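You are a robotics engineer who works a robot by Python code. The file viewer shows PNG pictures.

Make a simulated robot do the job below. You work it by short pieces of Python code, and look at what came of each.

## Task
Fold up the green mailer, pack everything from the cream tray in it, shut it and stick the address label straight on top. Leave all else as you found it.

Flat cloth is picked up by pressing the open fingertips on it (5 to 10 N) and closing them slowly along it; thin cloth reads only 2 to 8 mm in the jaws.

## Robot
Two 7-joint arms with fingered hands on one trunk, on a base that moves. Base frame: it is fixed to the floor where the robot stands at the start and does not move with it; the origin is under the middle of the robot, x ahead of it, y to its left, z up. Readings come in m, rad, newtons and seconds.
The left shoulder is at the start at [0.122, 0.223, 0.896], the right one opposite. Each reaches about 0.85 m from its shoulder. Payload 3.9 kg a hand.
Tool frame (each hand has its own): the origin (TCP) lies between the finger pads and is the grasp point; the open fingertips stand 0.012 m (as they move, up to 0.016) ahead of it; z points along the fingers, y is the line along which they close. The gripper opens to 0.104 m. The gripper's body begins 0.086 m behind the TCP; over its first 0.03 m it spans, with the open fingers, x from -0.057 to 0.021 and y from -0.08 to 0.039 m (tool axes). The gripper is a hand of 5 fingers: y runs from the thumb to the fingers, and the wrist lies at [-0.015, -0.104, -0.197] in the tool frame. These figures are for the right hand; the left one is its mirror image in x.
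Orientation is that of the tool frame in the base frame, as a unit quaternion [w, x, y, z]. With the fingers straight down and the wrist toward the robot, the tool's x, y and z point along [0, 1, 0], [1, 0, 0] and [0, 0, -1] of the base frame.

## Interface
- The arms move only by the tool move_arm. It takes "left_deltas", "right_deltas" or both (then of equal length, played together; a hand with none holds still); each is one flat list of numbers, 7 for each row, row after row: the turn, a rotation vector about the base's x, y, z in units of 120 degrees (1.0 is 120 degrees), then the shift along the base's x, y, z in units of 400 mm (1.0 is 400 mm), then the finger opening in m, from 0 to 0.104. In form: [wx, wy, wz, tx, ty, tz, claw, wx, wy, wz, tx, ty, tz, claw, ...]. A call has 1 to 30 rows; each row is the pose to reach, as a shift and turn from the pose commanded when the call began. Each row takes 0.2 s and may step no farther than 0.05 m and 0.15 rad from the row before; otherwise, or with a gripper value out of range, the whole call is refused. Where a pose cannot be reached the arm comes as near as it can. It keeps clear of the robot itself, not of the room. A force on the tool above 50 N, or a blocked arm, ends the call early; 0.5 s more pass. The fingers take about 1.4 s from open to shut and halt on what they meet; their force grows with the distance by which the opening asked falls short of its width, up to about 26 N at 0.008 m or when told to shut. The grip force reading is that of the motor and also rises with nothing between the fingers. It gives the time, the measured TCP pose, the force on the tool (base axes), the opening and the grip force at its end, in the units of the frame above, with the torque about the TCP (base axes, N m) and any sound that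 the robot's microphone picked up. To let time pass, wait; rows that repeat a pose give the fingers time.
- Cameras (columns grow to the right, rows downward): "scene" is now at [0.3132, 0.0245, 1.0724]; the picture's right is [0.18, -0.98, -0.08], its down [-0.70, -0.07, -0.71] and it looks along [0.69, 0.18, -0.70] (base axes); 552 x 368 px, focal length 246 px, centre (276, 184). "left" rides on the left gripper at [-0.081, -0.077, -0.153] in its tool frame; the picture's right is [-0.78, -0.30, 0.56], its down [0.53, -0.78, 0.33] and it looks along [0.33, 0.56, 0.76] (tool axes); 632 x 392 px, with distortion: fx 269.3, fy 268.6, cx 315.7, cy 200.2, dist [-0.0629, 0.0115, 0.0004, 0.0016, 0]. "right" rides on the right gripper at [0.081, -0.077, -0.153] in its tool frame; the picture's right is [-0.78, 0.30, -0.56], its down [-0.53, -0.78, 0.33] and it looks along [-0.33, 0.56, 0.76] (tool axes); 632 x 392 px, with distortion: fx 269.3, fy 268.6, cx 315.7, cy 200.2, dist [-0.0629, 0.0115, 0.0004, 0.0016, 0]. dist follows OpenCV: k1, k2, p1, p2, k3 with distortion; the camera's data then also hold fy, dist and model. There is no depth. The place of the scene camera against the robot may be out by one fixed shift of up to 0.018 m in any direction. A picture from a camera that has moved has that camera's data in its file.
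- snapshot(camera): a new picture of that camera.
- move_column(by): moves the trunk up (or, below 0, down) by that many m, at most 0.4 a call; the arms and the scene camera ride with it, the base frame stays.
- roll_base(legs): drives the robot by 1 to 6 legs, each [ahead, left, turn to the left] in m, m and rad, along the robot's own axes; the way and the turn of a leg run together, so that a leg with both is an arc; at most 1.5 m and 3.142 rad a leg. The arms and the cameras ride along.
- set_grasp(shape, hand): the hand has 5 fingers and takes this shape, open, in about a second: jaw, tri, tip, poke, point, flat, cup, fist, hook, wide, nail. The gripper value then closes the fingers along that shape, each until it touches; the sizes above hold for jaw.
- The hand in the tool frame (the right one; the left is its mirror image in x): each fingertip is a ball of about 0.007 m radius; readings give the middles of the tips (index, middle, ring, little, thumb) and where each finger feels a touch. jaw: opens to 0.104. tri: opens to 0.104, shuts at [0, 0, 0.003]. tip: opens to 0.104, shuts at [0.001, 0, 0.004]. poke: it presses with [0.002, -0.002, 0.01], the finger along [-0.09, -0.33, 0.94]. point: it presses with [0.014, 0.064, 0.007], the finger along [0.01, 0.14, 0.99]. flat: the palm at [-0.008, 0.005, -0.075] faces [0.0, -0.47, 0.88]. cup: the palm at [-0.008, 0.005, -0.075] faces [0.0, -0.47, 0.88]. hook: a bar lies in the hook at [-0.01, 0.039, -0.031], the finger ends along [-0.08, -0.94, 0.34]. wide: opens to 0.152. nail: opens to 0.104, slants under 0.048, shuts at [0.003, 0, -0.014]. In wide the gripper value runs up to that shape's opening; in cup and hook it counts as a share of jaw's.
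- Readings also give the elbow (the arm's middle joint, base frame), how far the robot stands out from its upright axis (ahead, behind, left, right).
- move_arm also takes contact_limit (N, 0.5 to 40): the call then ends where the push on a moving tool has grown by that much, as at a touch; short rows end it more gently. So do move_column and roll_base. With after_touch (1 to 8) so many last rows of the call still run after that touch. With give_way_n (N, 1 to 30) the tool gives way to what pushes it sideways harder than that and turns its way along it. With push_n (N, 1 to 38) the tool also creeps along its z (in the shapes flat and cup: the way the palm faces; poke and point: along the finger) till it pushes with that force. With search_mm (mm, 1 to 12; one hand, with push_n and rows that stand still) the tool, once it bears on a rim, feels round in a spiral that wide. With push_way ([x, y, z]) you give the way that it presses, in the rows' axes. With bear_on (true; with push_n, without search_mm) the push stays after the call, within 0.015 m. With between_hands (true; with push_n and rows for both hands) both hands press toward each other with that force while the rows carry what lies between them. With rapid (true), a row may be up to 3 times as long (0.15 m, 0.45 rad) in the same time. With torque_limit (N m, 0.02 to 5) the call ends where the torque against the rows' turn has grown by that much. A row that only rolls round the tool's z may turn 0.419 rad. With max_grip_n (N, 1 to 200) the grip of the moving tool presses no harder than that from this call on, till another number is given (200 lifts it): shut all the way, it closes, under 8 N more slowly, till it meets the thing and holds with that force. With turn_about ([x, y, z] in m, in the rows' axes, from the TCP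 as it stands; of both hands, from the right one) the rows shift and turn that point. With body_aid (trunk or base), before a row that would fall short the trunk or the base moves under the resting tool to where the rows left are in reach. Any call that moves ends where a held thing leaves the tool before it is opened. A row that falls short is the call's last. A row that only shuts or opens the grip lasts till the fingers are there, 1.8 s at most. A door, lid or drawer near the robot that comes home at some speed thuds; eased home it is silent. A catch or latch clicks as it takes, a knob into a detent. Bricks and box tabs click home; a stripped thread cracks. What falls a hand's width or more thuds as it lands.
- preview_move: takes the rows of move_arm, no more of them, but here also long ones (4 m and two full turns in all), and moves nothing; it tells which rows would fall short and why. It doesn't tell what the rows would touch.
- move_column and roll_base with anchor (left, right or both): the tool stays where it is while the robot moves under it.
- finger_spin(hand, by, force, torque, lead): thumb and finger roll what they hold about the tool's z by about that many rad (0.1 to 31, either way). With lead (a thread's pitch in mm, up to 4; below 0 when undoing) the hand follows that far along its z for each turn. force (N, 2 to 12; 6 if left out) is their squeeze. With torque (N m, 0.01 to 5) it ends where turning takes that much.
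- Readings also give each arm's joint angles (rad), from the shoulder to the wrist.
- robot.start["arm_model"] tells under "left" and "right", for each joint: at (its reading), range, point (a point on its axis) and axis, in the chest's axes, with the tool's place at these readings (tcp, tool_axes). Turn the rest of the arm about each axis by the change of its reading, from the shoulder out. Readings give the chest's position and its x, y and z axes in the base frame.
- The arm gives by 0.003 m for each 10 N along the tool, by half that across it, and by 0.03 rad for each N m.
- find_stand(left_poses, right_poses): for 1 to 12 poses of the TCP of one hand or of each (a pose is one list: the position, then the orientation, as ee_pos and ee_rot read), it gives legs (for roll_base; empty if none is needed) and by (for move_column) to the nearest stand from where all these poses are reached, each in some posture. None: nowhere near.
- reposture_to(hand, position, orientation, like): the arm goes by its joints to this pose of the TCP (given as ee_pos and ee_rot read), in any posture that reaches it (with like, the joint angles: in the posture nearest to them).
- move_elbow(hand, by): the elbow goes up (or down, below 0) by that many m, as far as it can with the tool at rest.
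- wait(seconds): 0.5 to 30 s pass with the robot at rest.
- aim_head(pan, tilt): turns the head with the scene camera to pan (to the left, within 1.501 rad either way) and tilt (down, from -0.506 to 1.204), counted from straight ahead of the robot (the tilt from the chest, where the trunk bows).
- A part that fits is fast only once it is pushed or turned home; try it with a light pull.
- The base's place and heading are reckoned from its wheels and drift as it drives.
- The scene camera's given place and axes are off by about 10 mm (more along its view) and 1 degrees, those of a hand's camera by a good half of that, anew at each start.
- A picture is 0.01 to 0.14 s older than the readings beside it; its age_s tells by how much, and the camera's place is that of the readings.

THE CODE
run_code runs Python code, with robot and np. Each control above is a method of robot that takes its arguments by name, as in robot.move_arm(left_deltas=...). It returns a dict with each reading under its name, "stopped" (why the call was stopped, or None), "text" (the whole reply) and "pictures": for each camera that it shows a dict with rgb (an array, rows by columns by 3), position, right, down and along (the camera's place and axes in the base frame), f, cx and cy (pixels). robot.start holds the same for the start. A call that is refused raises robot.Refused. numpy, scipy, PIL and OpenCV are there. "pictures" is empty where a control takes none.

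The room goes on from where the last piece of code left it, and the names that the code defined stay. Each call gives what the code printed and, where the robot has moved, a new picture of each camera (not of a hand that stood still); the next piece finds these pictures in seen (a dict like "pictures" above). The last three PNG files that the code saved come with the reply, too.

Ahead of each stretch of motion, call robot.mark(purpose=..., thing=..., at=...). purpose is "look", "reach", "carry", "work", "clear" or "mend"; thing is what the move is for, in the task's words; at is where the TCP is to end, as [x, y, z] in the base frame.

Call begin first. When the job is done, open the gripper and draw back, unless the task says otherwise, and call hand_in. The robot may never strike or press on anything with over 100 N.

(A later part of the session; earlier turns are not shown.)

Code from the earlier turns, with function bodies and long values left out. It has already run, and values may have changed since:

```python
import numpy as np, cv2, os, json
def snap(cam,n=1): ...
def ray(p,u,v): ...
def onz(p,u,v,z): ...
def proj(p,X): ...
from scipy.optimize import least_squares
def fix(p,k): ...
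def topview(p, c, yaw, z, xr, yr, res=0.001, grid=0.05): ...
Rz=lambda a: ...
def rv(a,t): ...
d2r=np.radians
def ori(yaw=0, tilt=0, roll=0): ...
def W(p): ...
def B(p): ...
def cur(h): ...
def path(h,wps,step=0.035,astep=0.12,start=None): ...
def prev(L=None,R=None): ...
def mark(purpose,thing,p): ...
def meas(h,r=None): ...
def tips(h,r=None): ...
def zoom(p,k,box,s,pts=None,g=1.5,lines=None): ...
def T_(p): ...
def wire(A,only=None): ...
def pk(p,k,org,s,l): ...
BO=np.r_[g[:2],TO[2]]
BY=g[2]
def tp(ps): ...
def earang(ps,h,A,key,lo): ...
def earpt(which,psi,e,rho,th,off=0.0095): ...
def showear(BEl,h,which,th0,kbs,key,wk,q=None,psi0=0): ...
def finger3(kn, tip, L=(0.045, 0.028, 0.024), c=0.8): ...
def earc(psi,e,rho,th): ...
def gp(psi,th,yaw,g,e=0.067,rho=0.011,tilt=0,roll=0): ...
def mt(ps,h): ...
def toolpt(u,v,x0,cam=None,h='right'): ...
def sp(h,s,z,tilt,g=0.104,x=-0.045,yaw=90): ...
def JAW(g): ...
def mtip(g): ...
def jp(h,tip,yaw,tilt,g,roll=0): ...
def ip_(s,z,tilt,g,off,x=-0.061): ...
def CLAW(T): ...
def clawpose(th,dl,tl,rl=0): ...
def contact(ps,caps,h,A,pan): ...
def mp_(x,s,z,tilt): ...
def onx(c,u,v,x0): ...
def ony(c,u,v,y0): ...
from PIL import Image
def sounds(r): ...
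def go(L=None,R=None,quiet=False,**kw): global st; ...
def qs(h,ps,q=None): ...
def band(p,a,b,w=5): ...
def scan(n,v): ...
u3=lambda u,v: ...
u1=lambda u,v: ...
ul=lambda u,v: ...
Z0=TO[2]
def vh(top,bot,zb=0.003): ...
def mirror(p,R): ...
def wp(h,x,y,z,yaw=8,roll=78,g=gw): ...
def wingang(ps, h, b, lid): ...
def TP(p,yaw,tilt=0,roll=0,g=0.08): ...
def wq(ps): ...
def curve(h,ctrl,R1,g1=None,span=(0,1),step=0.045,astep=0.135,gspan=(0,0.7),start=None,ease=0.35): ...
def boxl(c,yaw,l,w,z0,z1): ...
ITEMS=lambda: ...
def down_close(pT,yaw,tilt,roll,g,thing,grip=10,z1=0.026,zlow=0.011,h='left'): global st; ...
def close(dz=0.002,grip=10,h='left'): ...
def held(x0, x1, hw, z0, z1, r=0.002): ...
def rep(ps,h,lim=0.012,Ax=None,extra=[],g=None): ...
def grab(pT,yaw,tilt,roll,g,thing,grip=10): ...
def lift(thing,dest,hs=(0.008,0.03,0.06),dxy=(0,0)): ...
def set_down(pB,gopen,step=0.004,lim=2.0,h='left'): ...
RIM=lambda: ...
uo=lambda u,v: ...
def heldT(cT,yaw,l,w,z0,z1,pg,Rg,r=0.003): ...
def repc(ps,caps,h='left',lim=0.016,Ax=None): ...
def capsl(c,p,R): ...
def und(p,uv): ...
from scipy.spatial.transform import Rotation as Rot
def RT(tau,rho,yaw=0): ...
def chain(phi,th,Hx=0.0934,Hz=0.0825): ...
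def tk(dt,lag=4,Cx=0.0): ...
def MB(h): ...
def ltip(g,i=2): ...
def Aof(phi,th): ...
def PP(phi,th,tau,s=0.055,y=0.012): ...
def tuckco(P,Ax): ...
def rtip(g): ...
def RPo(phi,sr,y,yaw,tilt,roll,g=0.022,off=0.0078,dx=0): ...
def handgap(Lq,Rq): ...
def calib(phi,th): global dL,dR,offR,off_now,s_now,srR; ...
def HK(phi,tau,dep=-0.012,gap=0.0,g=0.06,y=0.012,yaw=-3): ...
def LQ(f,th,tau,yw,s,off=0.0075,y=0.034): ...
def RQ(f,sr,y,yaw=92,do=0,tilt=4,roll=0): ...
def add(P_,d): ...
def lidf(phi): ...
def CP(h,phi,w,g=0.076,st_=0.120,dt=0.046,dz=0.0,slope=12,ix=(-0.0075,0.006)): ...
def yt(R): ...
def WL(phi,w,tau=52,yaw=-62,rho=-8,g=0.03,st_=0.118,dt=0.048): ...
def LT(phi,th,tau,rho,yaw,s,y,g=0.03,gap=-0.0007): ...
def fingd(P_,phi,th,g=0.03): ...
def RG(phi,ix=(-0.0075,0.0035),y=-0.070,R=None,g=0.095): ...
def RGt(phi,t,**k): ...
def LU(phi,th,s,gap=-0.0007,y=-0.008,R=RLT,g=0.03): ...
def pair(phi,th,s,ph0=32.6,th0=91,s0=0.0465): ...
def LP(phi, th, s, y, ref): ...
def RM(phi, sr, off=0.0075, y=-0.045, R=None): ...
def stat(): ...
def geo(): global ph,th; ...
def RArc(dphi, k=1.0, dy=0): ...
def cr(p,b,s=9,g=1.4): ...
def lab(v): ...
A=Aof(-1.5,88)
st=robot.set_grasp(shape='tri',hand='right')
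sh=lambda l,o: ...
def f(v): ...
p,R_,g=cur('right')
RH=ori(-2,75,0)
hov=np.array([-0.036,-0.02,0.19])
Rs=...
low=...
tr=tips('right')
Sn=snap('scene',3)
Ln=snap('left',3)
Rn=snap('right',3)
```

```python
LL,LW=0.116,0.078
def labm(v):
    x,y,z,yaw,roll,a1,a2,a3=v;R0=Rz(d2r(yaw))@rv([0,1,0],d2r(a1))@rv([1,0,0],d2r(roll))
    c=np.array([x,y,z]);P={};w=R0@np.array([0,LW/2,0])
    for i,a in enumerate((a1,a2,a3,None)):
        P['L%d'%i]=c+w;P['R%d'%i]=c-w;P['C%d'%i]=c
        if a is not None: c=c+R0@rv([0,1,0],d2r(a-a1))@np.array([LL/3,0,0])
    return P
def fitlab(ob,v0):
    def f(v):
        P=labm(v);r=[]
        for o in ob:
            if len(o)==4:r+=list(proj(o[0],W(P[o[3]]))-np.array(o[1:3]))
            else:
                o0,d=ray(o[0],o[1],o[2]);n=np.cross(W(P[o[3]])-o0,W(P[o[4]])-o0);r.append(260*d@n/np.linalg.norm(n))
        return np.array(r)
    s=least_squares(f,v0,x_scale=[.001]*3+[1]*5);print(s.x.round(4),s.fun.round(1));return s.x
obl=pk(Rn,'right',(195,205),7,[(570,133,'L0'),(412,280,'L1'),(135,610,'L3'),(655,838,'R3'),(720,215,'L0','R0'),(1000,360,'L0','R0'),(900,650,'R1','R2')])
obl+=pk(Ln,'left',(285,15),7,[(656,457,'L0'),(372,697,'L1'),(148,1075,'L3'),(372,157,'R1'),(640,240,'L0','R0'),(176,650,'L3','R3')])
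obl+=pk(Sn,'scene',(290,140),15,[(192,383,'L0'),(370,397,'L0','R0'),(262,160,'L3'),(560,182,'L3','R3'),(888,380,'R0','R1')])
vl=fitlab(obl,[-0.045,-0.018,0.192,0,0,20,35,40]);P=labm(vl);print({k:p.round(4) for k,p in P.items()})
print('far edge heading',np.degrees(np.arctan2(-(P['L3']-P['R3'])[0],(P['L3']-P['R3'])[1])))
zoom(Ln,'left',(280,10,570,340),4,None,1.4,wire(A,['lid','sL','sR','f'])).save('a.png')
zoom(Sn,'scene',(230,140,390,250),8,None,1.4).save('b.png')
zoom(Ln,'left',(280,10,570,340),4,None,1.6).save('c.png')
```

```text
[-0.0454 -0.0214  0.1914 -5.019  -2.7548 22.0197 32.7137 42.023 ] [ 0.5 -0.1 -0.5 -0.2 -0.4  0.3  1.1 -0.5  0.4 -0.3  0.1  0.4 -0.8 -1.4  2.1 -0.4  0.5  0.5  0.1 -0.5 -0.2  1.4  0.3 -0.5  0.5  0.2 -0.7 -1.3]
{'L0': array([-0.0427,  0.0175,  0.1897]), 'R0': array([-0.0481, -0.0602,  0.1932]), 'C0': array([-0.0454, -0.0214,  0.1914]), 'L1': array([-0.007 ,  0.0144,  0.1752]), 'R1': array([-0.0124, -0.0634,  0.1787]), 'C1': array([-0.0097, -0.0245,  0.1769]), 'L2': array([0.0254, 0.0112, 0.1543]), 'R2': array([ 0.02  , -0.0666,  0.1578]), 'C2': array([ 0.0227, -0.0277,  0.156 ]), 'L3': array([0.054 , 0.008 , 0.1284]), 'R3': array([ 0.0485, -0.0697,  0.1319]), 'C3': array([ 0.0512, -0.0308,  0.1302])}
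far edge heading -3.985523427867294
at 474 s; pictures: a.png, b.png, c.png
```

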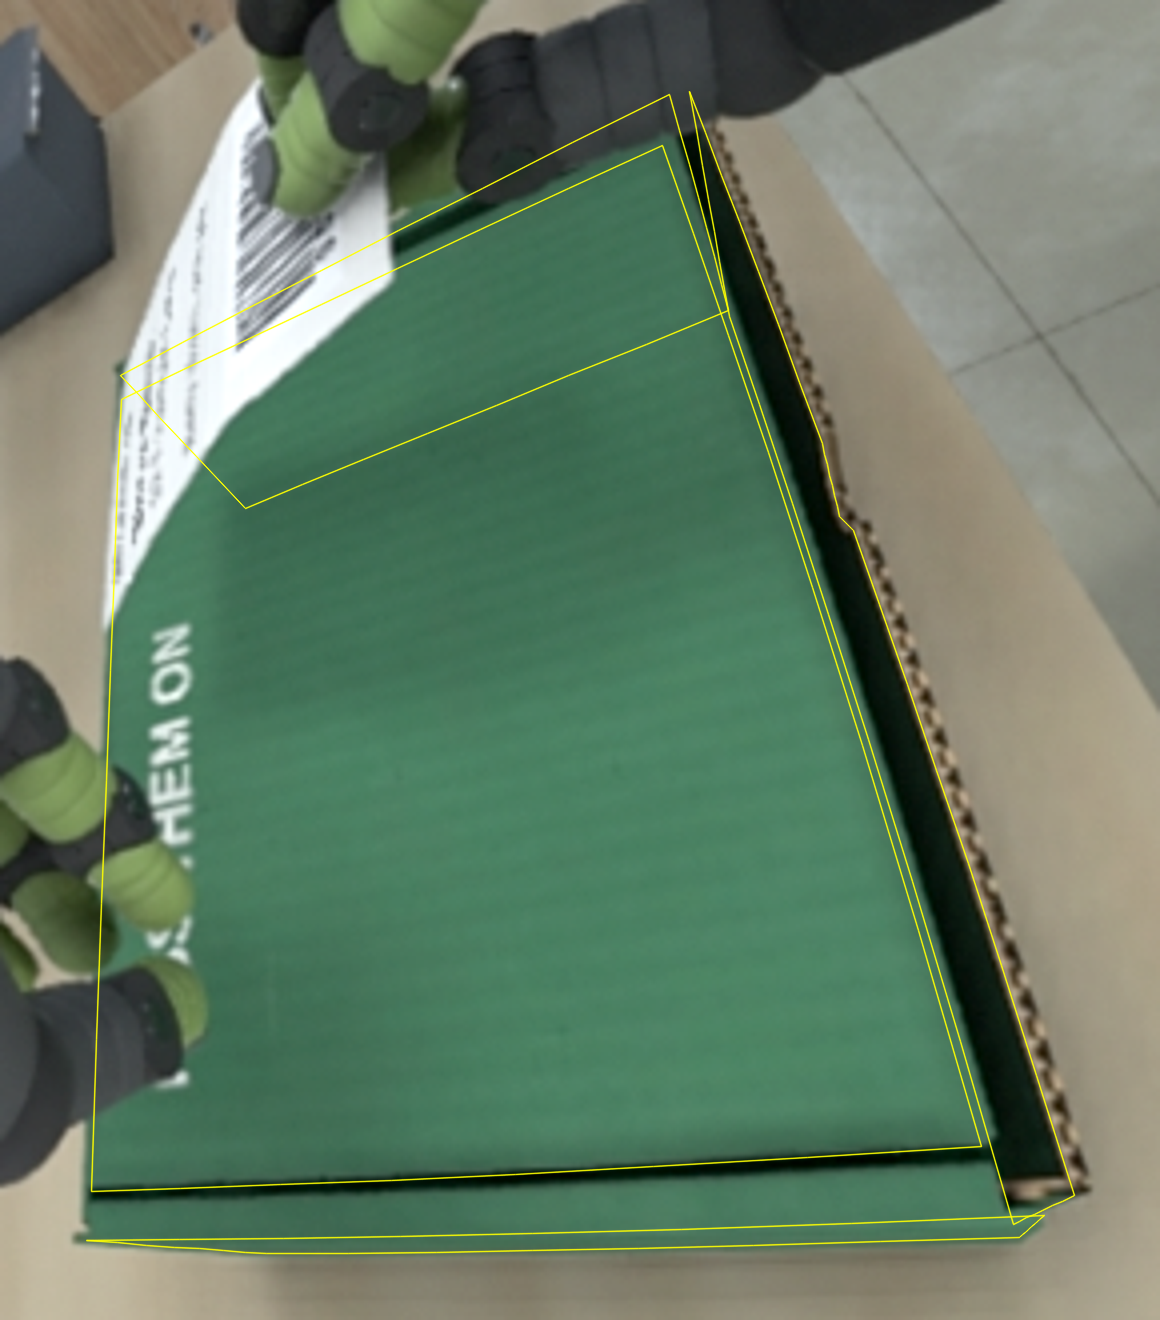

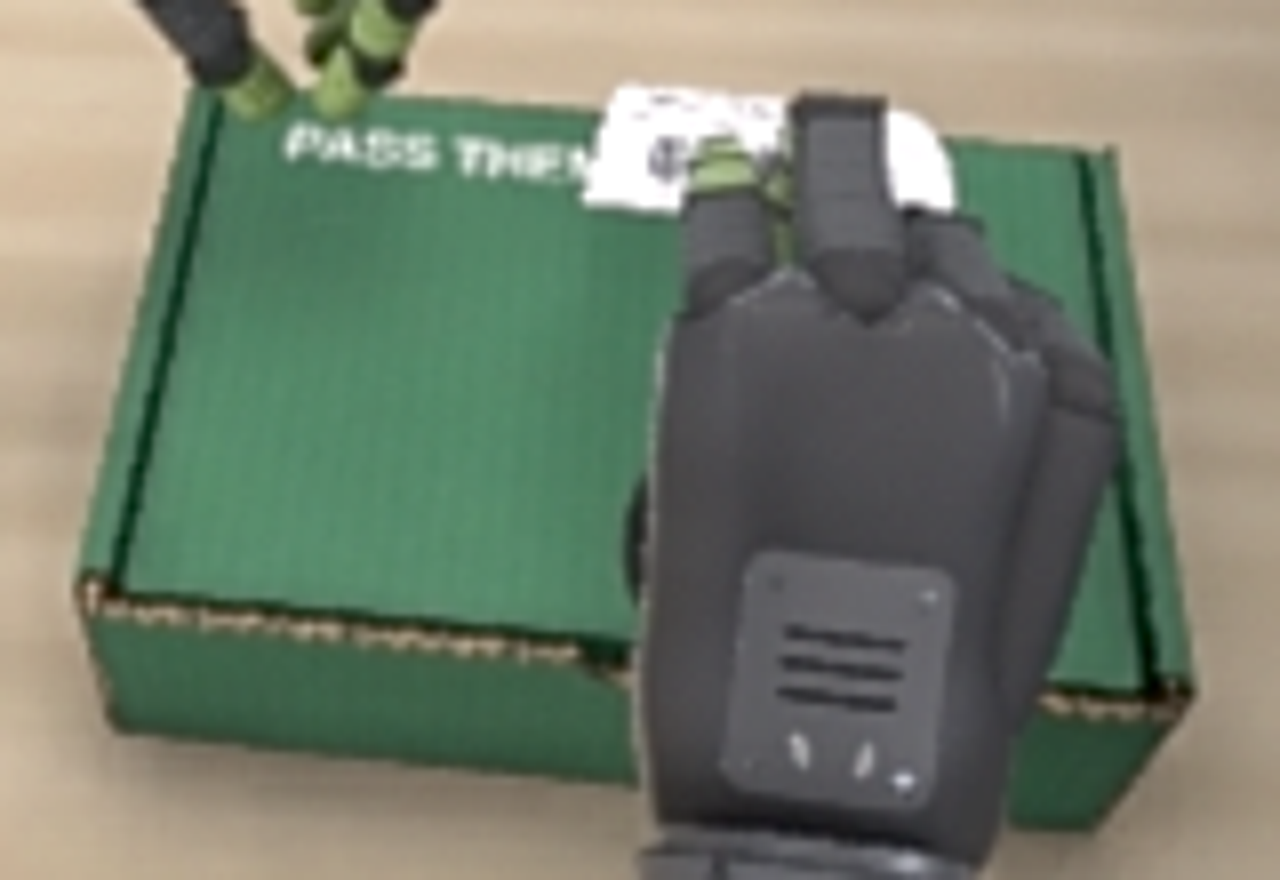

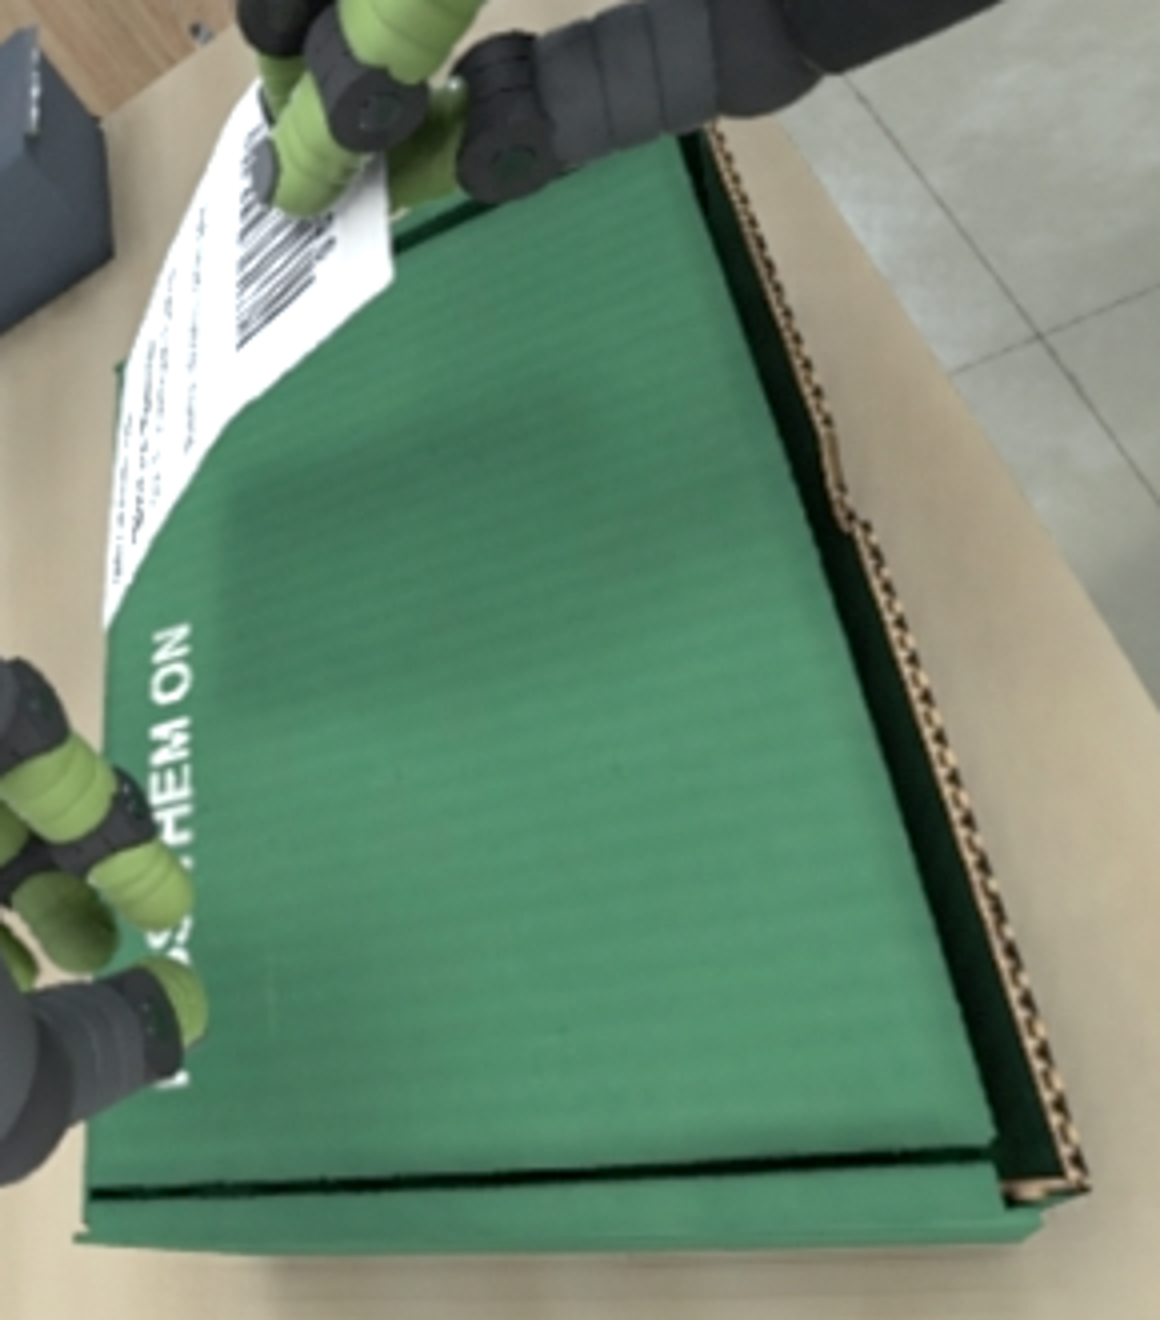

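```python
pm,Rm=meas('right');p,R_,g=cur('right')
w=P['L3']-P['R3'];w/=np.linalg.norm(w);axv=np.cross(w,[0,1,0]);Q=Rot.from_rotvec(axv/np.linalg.norm(axv)*np.arcsin(np.linalg.norm(axv))).as_matrix()
print(np.degrees(Rot.from_matrix(Q).as_rotvec()))
C0t=Rm.T@(P['C0']-pm);C3t=Rm.T@(P['C3']-pm);print(C0t,C3t)
def RLab(tau): return rv([0,1,0],-d2r(tau-75))@Q@R_
eR=p-pm;print(eR)
Rt=RLab(78);Rtm=rv([0,1,0],-d2r(3))@Q@Rm
tgt=np.array([0.0565,-0.02,0.090])-Rtm@C3t+eR;print(tgt)
Rs=path('right',[(tgt,Rt,0.0,0.012)])
rep(Rs,'right',0.02)
mark('carry','address label',tgt)
go(R=Rs,quiet=True)
stat();tr=tips('right')
Sn=snap('scene',3);Ln=snap('left',3);Rn=snap('right',3)
zoom(Rn,'right',(175,205,365,355),6,None,1.6).save('a.png')
zoom(Ln,'left',(300,70,470,230),7,None,1.2).save('b.png')
zoom(Sn,'scene',(280,145,365,205),13,None,1.1).save('c.png')
```

```text
[2.5558 0.     3.9829]
[-0.0045 -0.0008 -0.0097] [-0.0108 -0.0347  0.0998]
[-0.0003 -0.0028  0.0003]
[-0.0344 -0.0179  0.1456]
4 rows; near {}
None
[[0.0272 0.0799 0.143 ]
 [0.0432 0.0849 0.1434]
 [0.0592 0.091  0.1469]
 [0.0733 0.0943 0.1598]
 [0.0272 0.0993 0.1441]]
[[-0.0316 -0.0084  0.1475]
 [-0.032  -0.0252  0.148 ]
 [-0.101  -0.044   0.1544]
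 [-0.1059 -0.0566  0.1533]
 [-0.0355 -0.0157  0.1378]]
(array([0.012, 0.007, 0.02 ]), array([ 0.06, -0.54, -0.5 ])) (array([ 0.018,  0.026, -0.02 ]), array([-0.59, -0.25, -0.4 ])) None [[0.0085, -0.002, 0.0042], [-0.0095, -0.001, 0.0019], None, None, [-0.0007, -0.0016, 0.0027]]
cmd-meas [ 0.0001 -0.0001 -0.0021] [ 0.0021 -0.0012  0.0006]
at 475 s; pictures: scene, right, a.png, b.png, c.png
```

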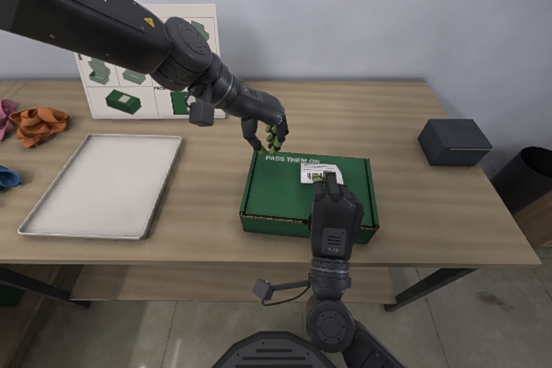

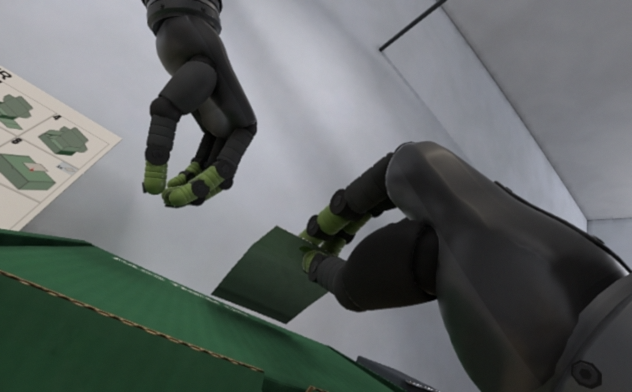

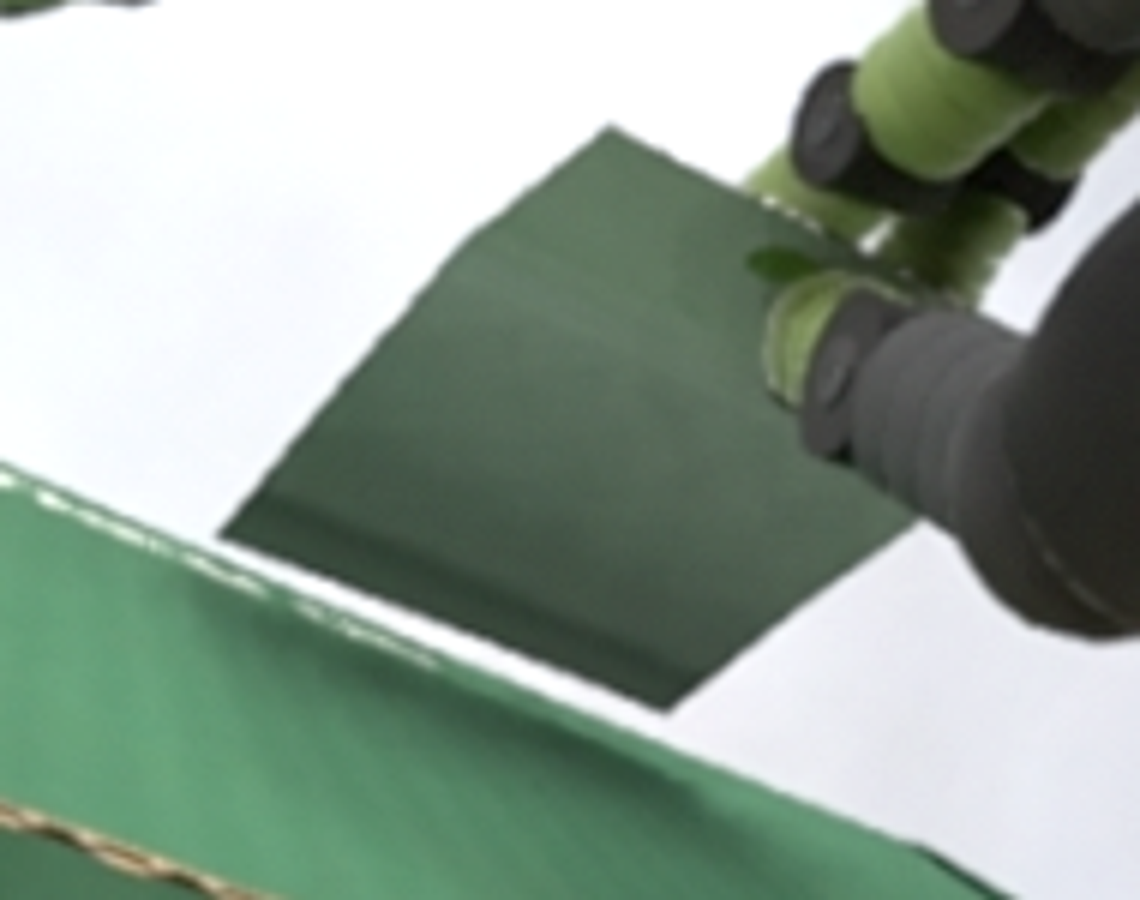

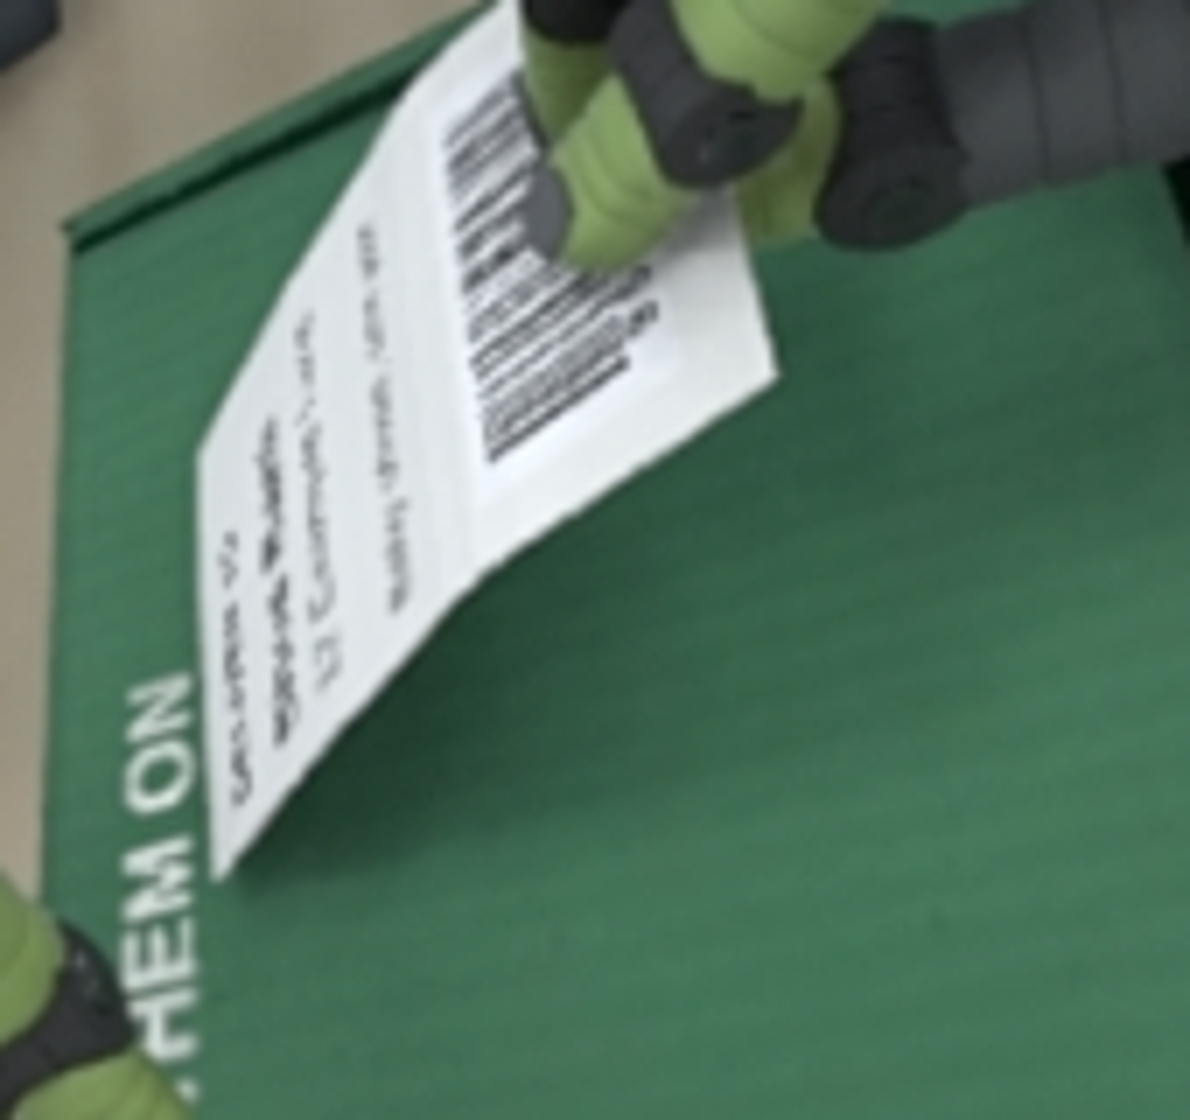

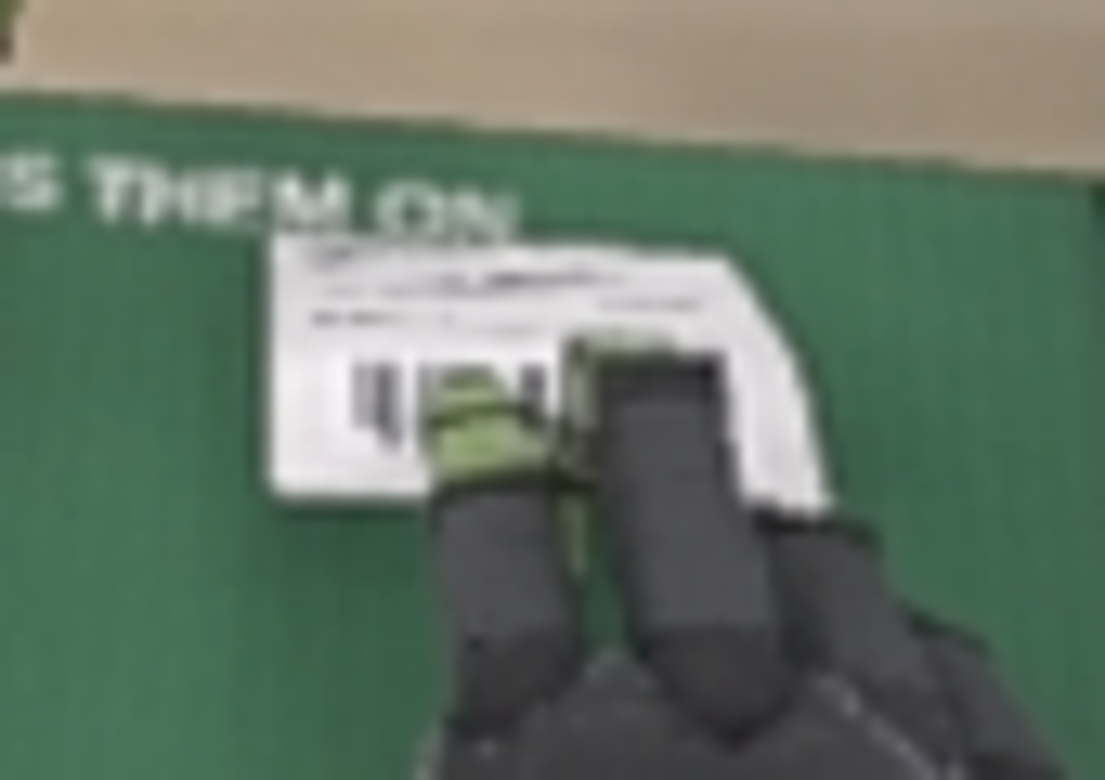

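```python
obl=pk(Rn,'right',(175,205),6,[(610,122,'L0'),(466,238,'L1'),(216,536,'L3'),(668,714,'R3'),(745,187,'L0','R0'),(975,308,'L0','R0'),(880,547,'R1','R2')])
obl+=pk(Ln,'left',(300,70),7,[(780,376,'L0'),(470,590,'L1'),(216,884,'L3'),(197,455,'R3'),(408,90,'R1'),(742,225,'L0','R0')])
obl+=pk(Sn,'scene',(280,145),13,[(272,497,'L0'),(420,502,'L0','R0'),(272,235,'L3'),(728,258,'R3'),(830,500,'R0','R1')])
vl=fitlab(obl,[-0.045,-0.018,0.147,0,0,20,30,40]);P=labm(vl);print({k:p.round(4) for k,p in P.items()})
hd=lambda a,b:round(float(np.degrees(np.arctan2(-(a-b)[0],(a-b)[1]))),2)
print('label',hd(P['L3'],P['R3']))
def oz(p,k,org,s,uv,z): return B(onz(fix(p,k),org[0]+uv[0]/s,org[1]+uv[1]/s,Z0+z))
print('back edge L cam',hd(oz(Ln,'left',(300,70),7,(42,880),0.083),oz(Ln,'left',(300,70),7,(68,270),0.083)))
print('back edge S cam',hd(oz(Sn,'scene',(280,145),13,(10,92),0.083),oz(Sn,'scene',(280,145),13,(1090,175),0.083)))
print('label far L cam',hd(oz(Ln,'left',(300,70),7,(216,884),0.089),oz(Ln,'left',(300,70),7,(197,455),0.089)))
print('label far S cam',hd(oz(Sn,'scene',(280,145),13,(272,235),0.089),oz(Sn,'scene',(280,145),13,(728,258),0.089)))
Image.fromarray(topview(fix(Ln,'left'),BO,BY,Z0+0.083,(-0.11,0.11),(-0.15,0.15),0.00025,0.02)).save('a.png')
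```

```text
[-0.0453 -0.021   0.1476  1.0123 -1.2941 18.6982 30.6208 41.6512] [-1.  -0.6 -1.6  0.1 -1.4 -0.  -0.   0.2 -0.8 -0.7 -0.4 -0.6 -0.5  0.8 -2.4 -0.5  0.  -0.4 -0.2  0.5 -1.7  0.2  0.7 -0.4  0.3  0.2  0.3  0.2  0.3
 -0.7]
{'L0': array([-0.0463,  0.018 ,  0.1468]), 'R0': array([-0.0444, -0.06  ,  0.1485]), 'C0': array([-0.0453, -0.021 ,  0.1476]), 'L1': array([-0.0097,  0.0186,  0.1344]), 'R1': array([-0.0077, -0.0593,  0.1361]), 'C1': array([-0.0087, -0.0203,  0.1352]), 'L2': array([0.0236, 0.019 , 0.1147]), 'R2': array([ 0.0255, -0.0589,  0.1164]), 'C2': array([ 0.0246, -0.0199,  0.1155]), 'L3': array([0.0525, 0.0192, 0.089 ]), 'R3': array([ 0.0544, -0.0587,  0.0907]), 'C3': array([ 0.0535, -0.0198,  0.0898])}
label 1.43
back edge L cam -0.12
back edge S cam 0.21
label far L cam 2.16
label far S cam 2.42
at 475 s; pictures: a.png
```

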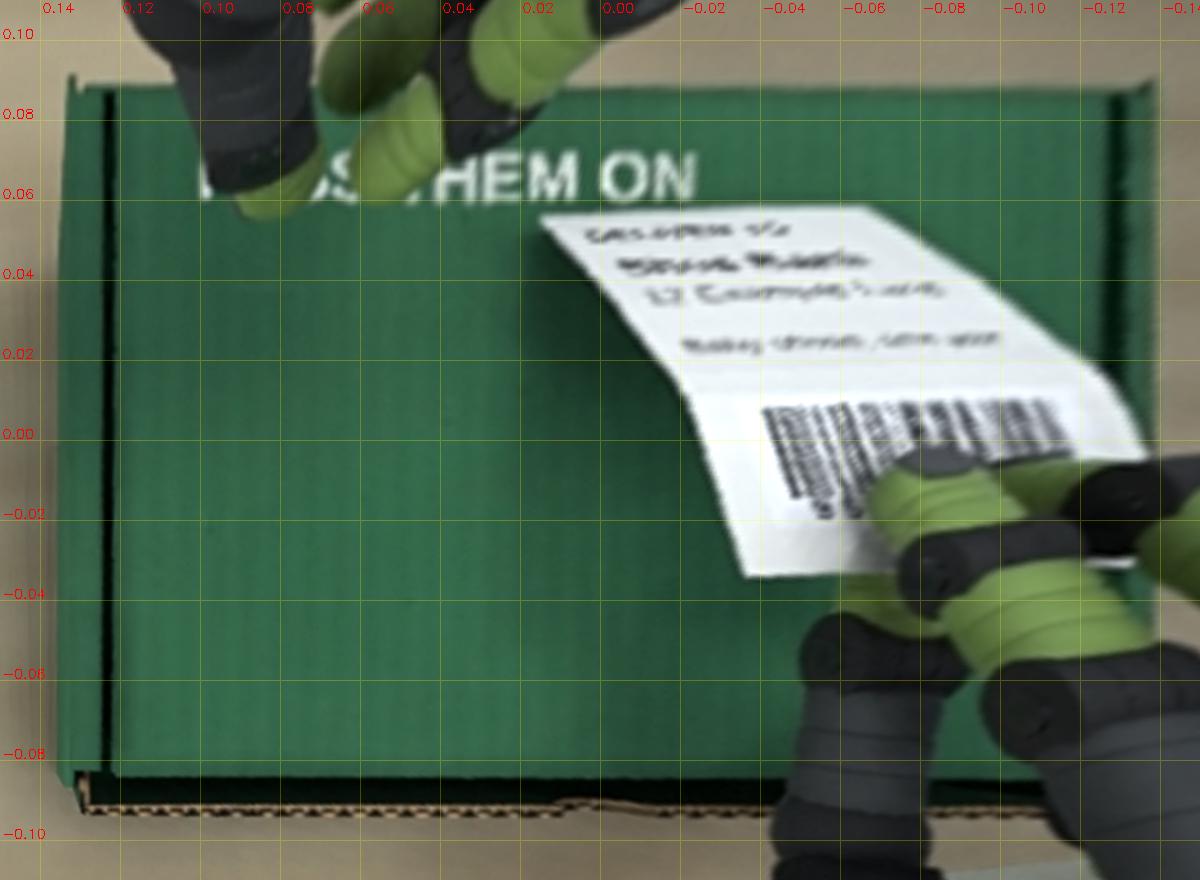

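```python
pm,Rm=meas('right');p,R_,g=cur('right');eR=p-pm
Q=Rz(d2r(-1.5))@rv([1,0,0],d2r(1.2))
C0t=Rm.T@(P['C0']-pm);print(C0t,eR)
def RP(tau,c0):
    D=rv([0,1,0],-d2r(tau-78))@Q
    return np.array(c0)-(D@Rm)@C0t+eR*[0.5,1,1],D@R_,0.0
def c0(a,zf=0.0825,xf=0.058): return (xf-LL/3*np.cos(d2r(np.array(a))).sum(),-0.0202,zf+LL/3*np.sin(d2r(np.array(a))).sum())
Rs=[RP(78,c0((18.7,30.6,41.6),0.088)),RP(78,c0((18.7,30.6,41.6),0.0835)),RP(77,c0((19.7,28,35))),RP(75.5,c0((21.3,26,28))),RP(72,c0((25,22,15))),RP(68.5,c0((28.5,19.5,7))),RP(65,c0((32,16,0)))]
print([q[0].round(4).tolist() for q in Rs])
pL0,RL0,gL=cur('left');eL=pL0-meas('left')[0]
RLP=ori(-70,3,0)
tipL=tips('left')-meas('left')[0];print(tipL)
pin=np.array([0.0335,-0.0135,0.118])
Ls=curve('left',[(0.032,0.02,0.142),pin+[0,0.003,0.012],pin],RL0,gL,step=0.024,ease=0.7);print(len(Ls))
while len(Ls)<len(Rs): Ls=[cur('left')]+Ls
rep(Rs,'right',0.012);print([handgap(a,b) for a,b in zip(Ls,Rs)],handgap((pin-[0,0,0.024],RL0,gL),Rs[-1]))
print(pin+tipL)
r=prev(L=Ls+[(pin-[0,0,0.024],RL0,gL)],R=Rs+[Rs[-1]])
```

```text
[-0.0039  0.0009 -0.0094] [ 0.0021 -0.0012  0.0006]
[[-0.0308, -0.0173, 0.1438], [-0.0308, -0.0173, 0.1393], [-0.0343, -0.0173, 0.1337], [-0.037, -0.0173, 0.1293], [-0.0406, -0.0173, 0.1204], [-0.0414, -0.0173, 0.1152], [-0.0414, -0.0173, 0.1097]]
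[[-0.0027 -0.0102 -0.0041]
 [ 0.0132 -0.0053 -0.0037]
 [ 0.0293  0.0009 -0.0002]
 [ 0.0433  0.0042  0.0127]
 [-0.0027  0.0092 -0.0029]]
7
7 rows; near {'f': (6.5, 13.4, 6), 'lid': (10.2, 13.9, 6), 't': (11.0, 13.6, 6)}
[(0.079, np.float64(0.9), np.float64(2.9)), (0.068, np.float64(1.9), np.float64(2.9)), (0.059, np.float64(1.9), np.float64(2.9)), (0.052, np.float64(2.9), np.float64(2.9)), (0.051, np.float64(2.9), np.float64(2.9)), (0.051, np.float64(12.6), np.float64(2.9)), (0.049, np.float64(12.6), np.float64(2.9))] (0.045, np.float64(13.8), np.float64(2.9))
[[ 0.0308 -0.0237  0.1139]
 [ 0.0467 -0.0188  0.1143]
 [ 0.0628 -0.0126  0.1178]
 [ 0.0768 -0.0093  0.1307]
 [ 0.0308 -0.0043  0.1151]]
preview 8 every row is in reach
left fingertips at the last pose, as now bent (base frame): [[0.549, 0.176, 0.873], [0.563, 0.186, 0.873], [0.576, 0.194, 0.877], [0.589, 0.202, 0.889], [0.543, 0.195, 0.873]]
right fingertips at the last pose, as now bent (base frame): [[0.479, 0.174, 0.894], [0.483, 0.157, 0.895], [0.424, 0.122, 0.915], [0.423, 0.109, 0.916], [0.475, 0.164, 0.886]]
at 475 s; pictures: scene
```

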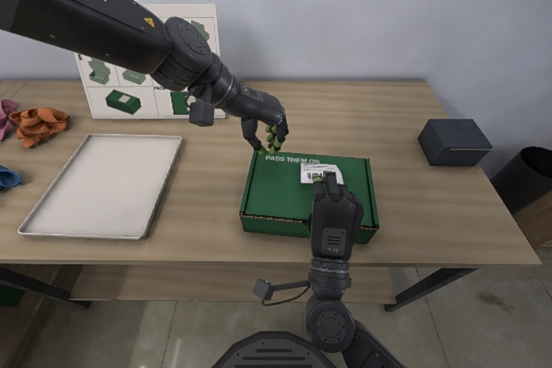

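```python
mark('carry','address label',Rs[-1][0])
go(L=Ls,R=Rs,quiet=True)
stat();tr=tips('right')
Sn=snap('scene',3);Ln=snap('left',3);Rn=snap('right',3)
zoom(Rn,'right',(155,165,365,355),6,None,1.6).save('a.png')
Image.fromarray(topview(fix(Ln,'left'),BO,BY,Z0+0.083,(-0.11,0.11),(-0.15,0.15),0.00025,0.02)).save('b.png')
Image.fromarray(topview(fix(Sn,'scene'),BO,BY,Z0+0.083,(-0.11,0.11),(-0.15,0.15),0.00025,0.02)).save('c.png')
```

```text
None
[[ 0.0311 -0.0248  0.1147]
 [ 0.0471 -0.0199  0.1151]
 [ 0.0632 -0.0137  0.1186]
 [ 0.0772 -0.0104  0.1314]
 [ 0.0311 -0.0054  0.1158]]
[[-0.0366 -0.0084  0.1108]
 [-0.0361 -0.0268  0.1108]
 [-0.1036 -0.0427  0.1325]
 [-0.1088 -0.0552  0.1323]
 [-0.0423 -0.0156  0.1021]]
(array([0.003, 0.01 , 0.   ]), array([0.97, 0.14, 0.8 ])) (array([-0.015, -0.017,  0.02 ]), array([-0.41,  0.01,  0.8 ])) None [[0.0087, -0.0026, 0.0045], [-0.0099, -0.0006, 0.0035], None, None, [-0.0005, -0.0018, 0.0045]]
cmd-meas [-0.0004  0.0011 -0.0008] [ 0.0007 -0.0008  0.0004]
at 477 s; pictures: scene, right, left, a.png, b.png, c.png
```

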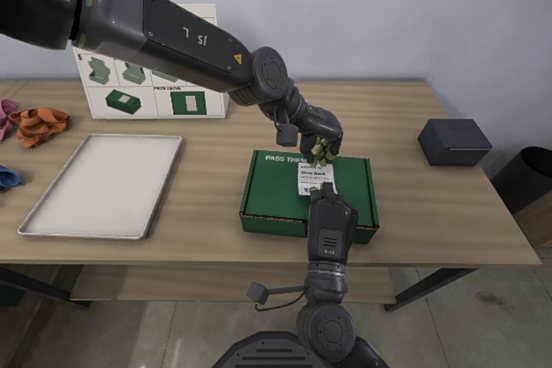

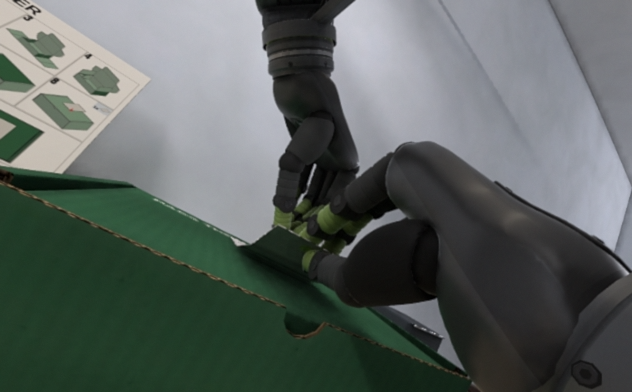

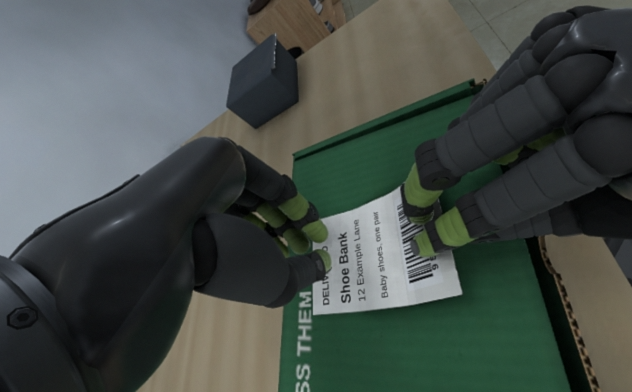

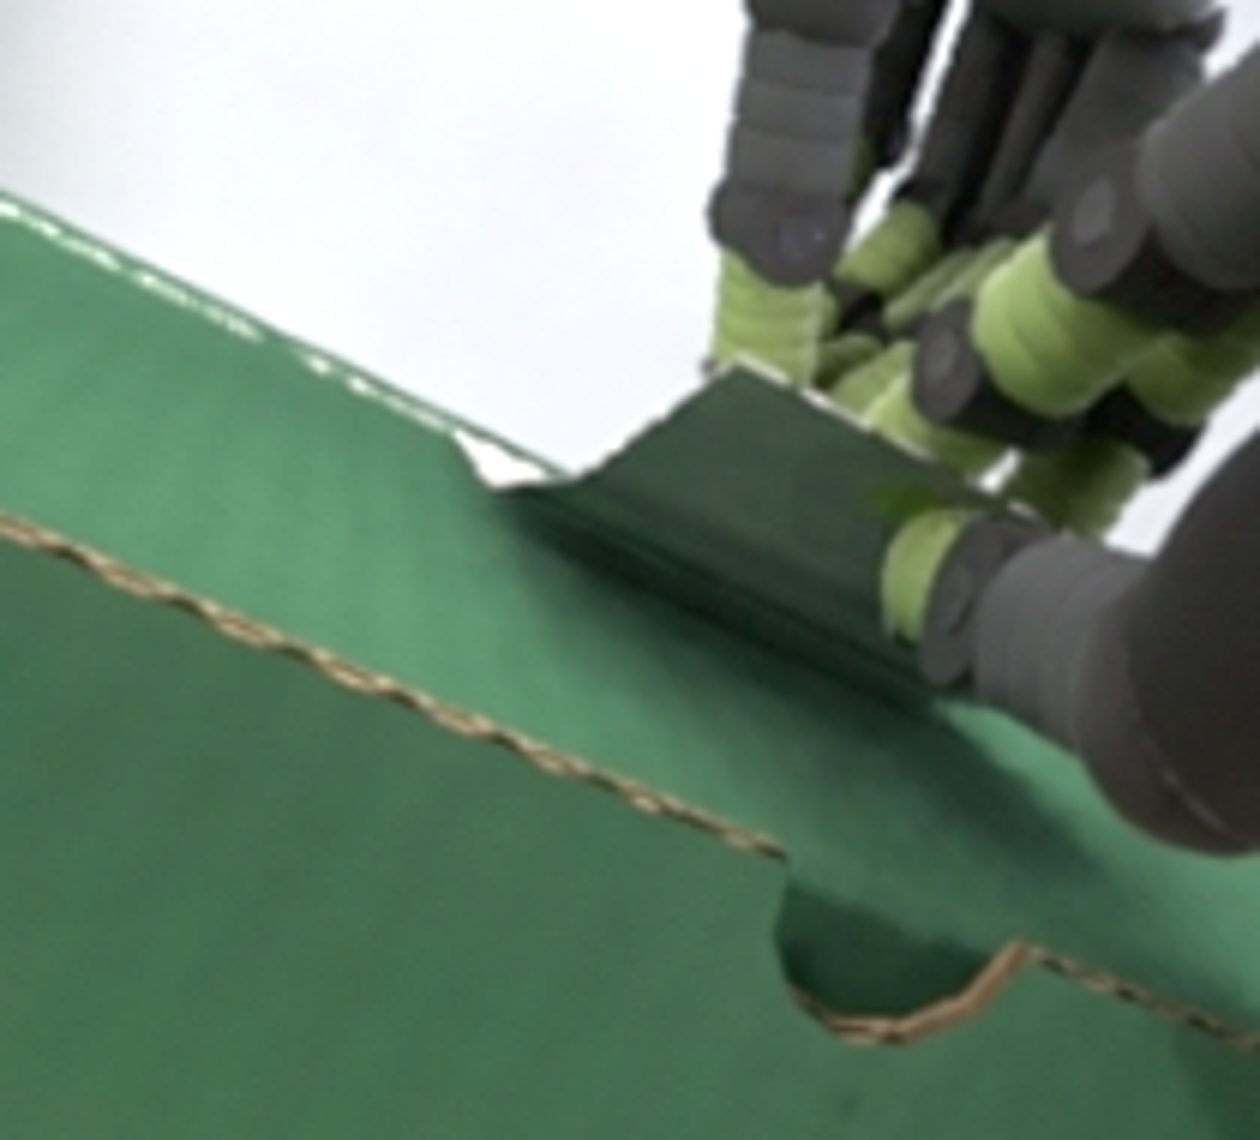

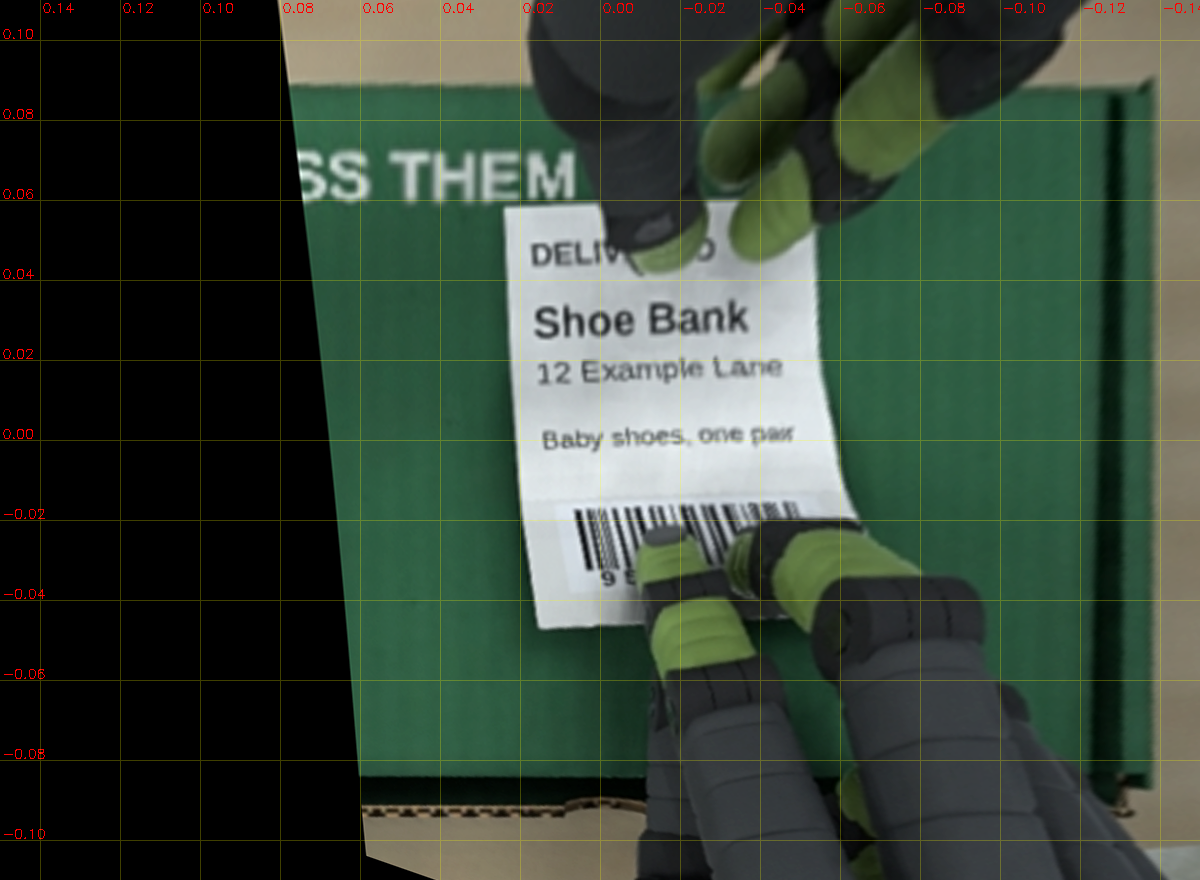

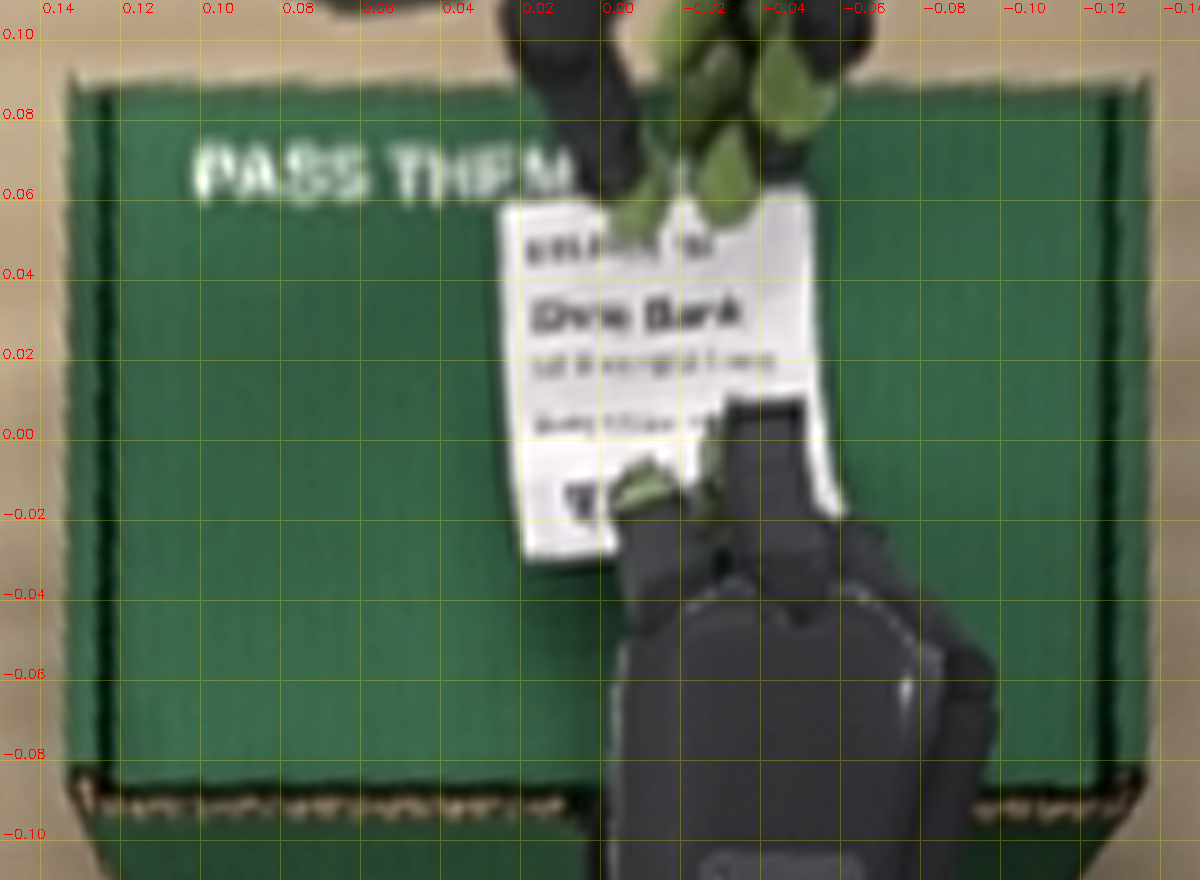

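```python
p,R_,g=cur('right');pL0,RL0,gL=cur('left')
Rs=[(p+[-0.0005,0,0],Rz(d2r(-1.2))@R_,0.0),(p+[-0.001,0,0],Rz(d2r(-2.2))@R_,0.0)]
Ls=[(pL0+[0,0,-0.007],RL0,gL),(pL0+[0,0,-0.014],RL0,gL)]
mark('carry','address label',Rs[-1][0])
go(L=Ls,R=Rs,quiet=True)
stat()
Sn=snap('scene',3);Ln=snap('left',3);Rn=snap('right',3)
Image.fromarray(topview(fix(Ln,'left'),BO,BY,Z0+0.083,(-0.11,0.11),(-0.15,0.15),0.00025,0.02)).save('b.png')
Image.fromarray(topview(fix(Sn,'scene'),BO,BY,Z0+0.083,(-0.11,0.11),(-0.15,0.15),0.00025,0.02)).save('c.png')
```

```text
None
[[ 0.0303 -0.0246  0.099 ]
 [ 0.0463 -0.0196  0.0994]
 [ 0.0623 -0.0135  0.1029]
 [ 0.0763 -0.0102  0.1158]
 [ 0.0303 -0.0052  0.1001]]
[[-0.0384 -0.0095  0.1111]
 [-0.0394 -0.0263  0.1115]
 [-0.1067 -0.041   0.1327]
 [-0.1125 -0.0533  0.1325]
 [-0.0444 -0.0164  0.1023]]
(array([-0.003, -0.01 ,  0.   ]), array([-0.73, -0.  , -0.7 ])) (array([0.013, 0.048, 0.04 ]), array([0.43, 1.54, 0.4 ])) None [[0.0084, -0.0012, 0.0036], [-0.0108, 0.0003, 0.0049], None, None, [0.0003, -0.0025, 0.0027]]
cmd-meas [0.0005 0.0009 0.0009] [0.0018 0.0001 0.0002]
at 478 s; pictures: scene, left, b.png, c.png
```

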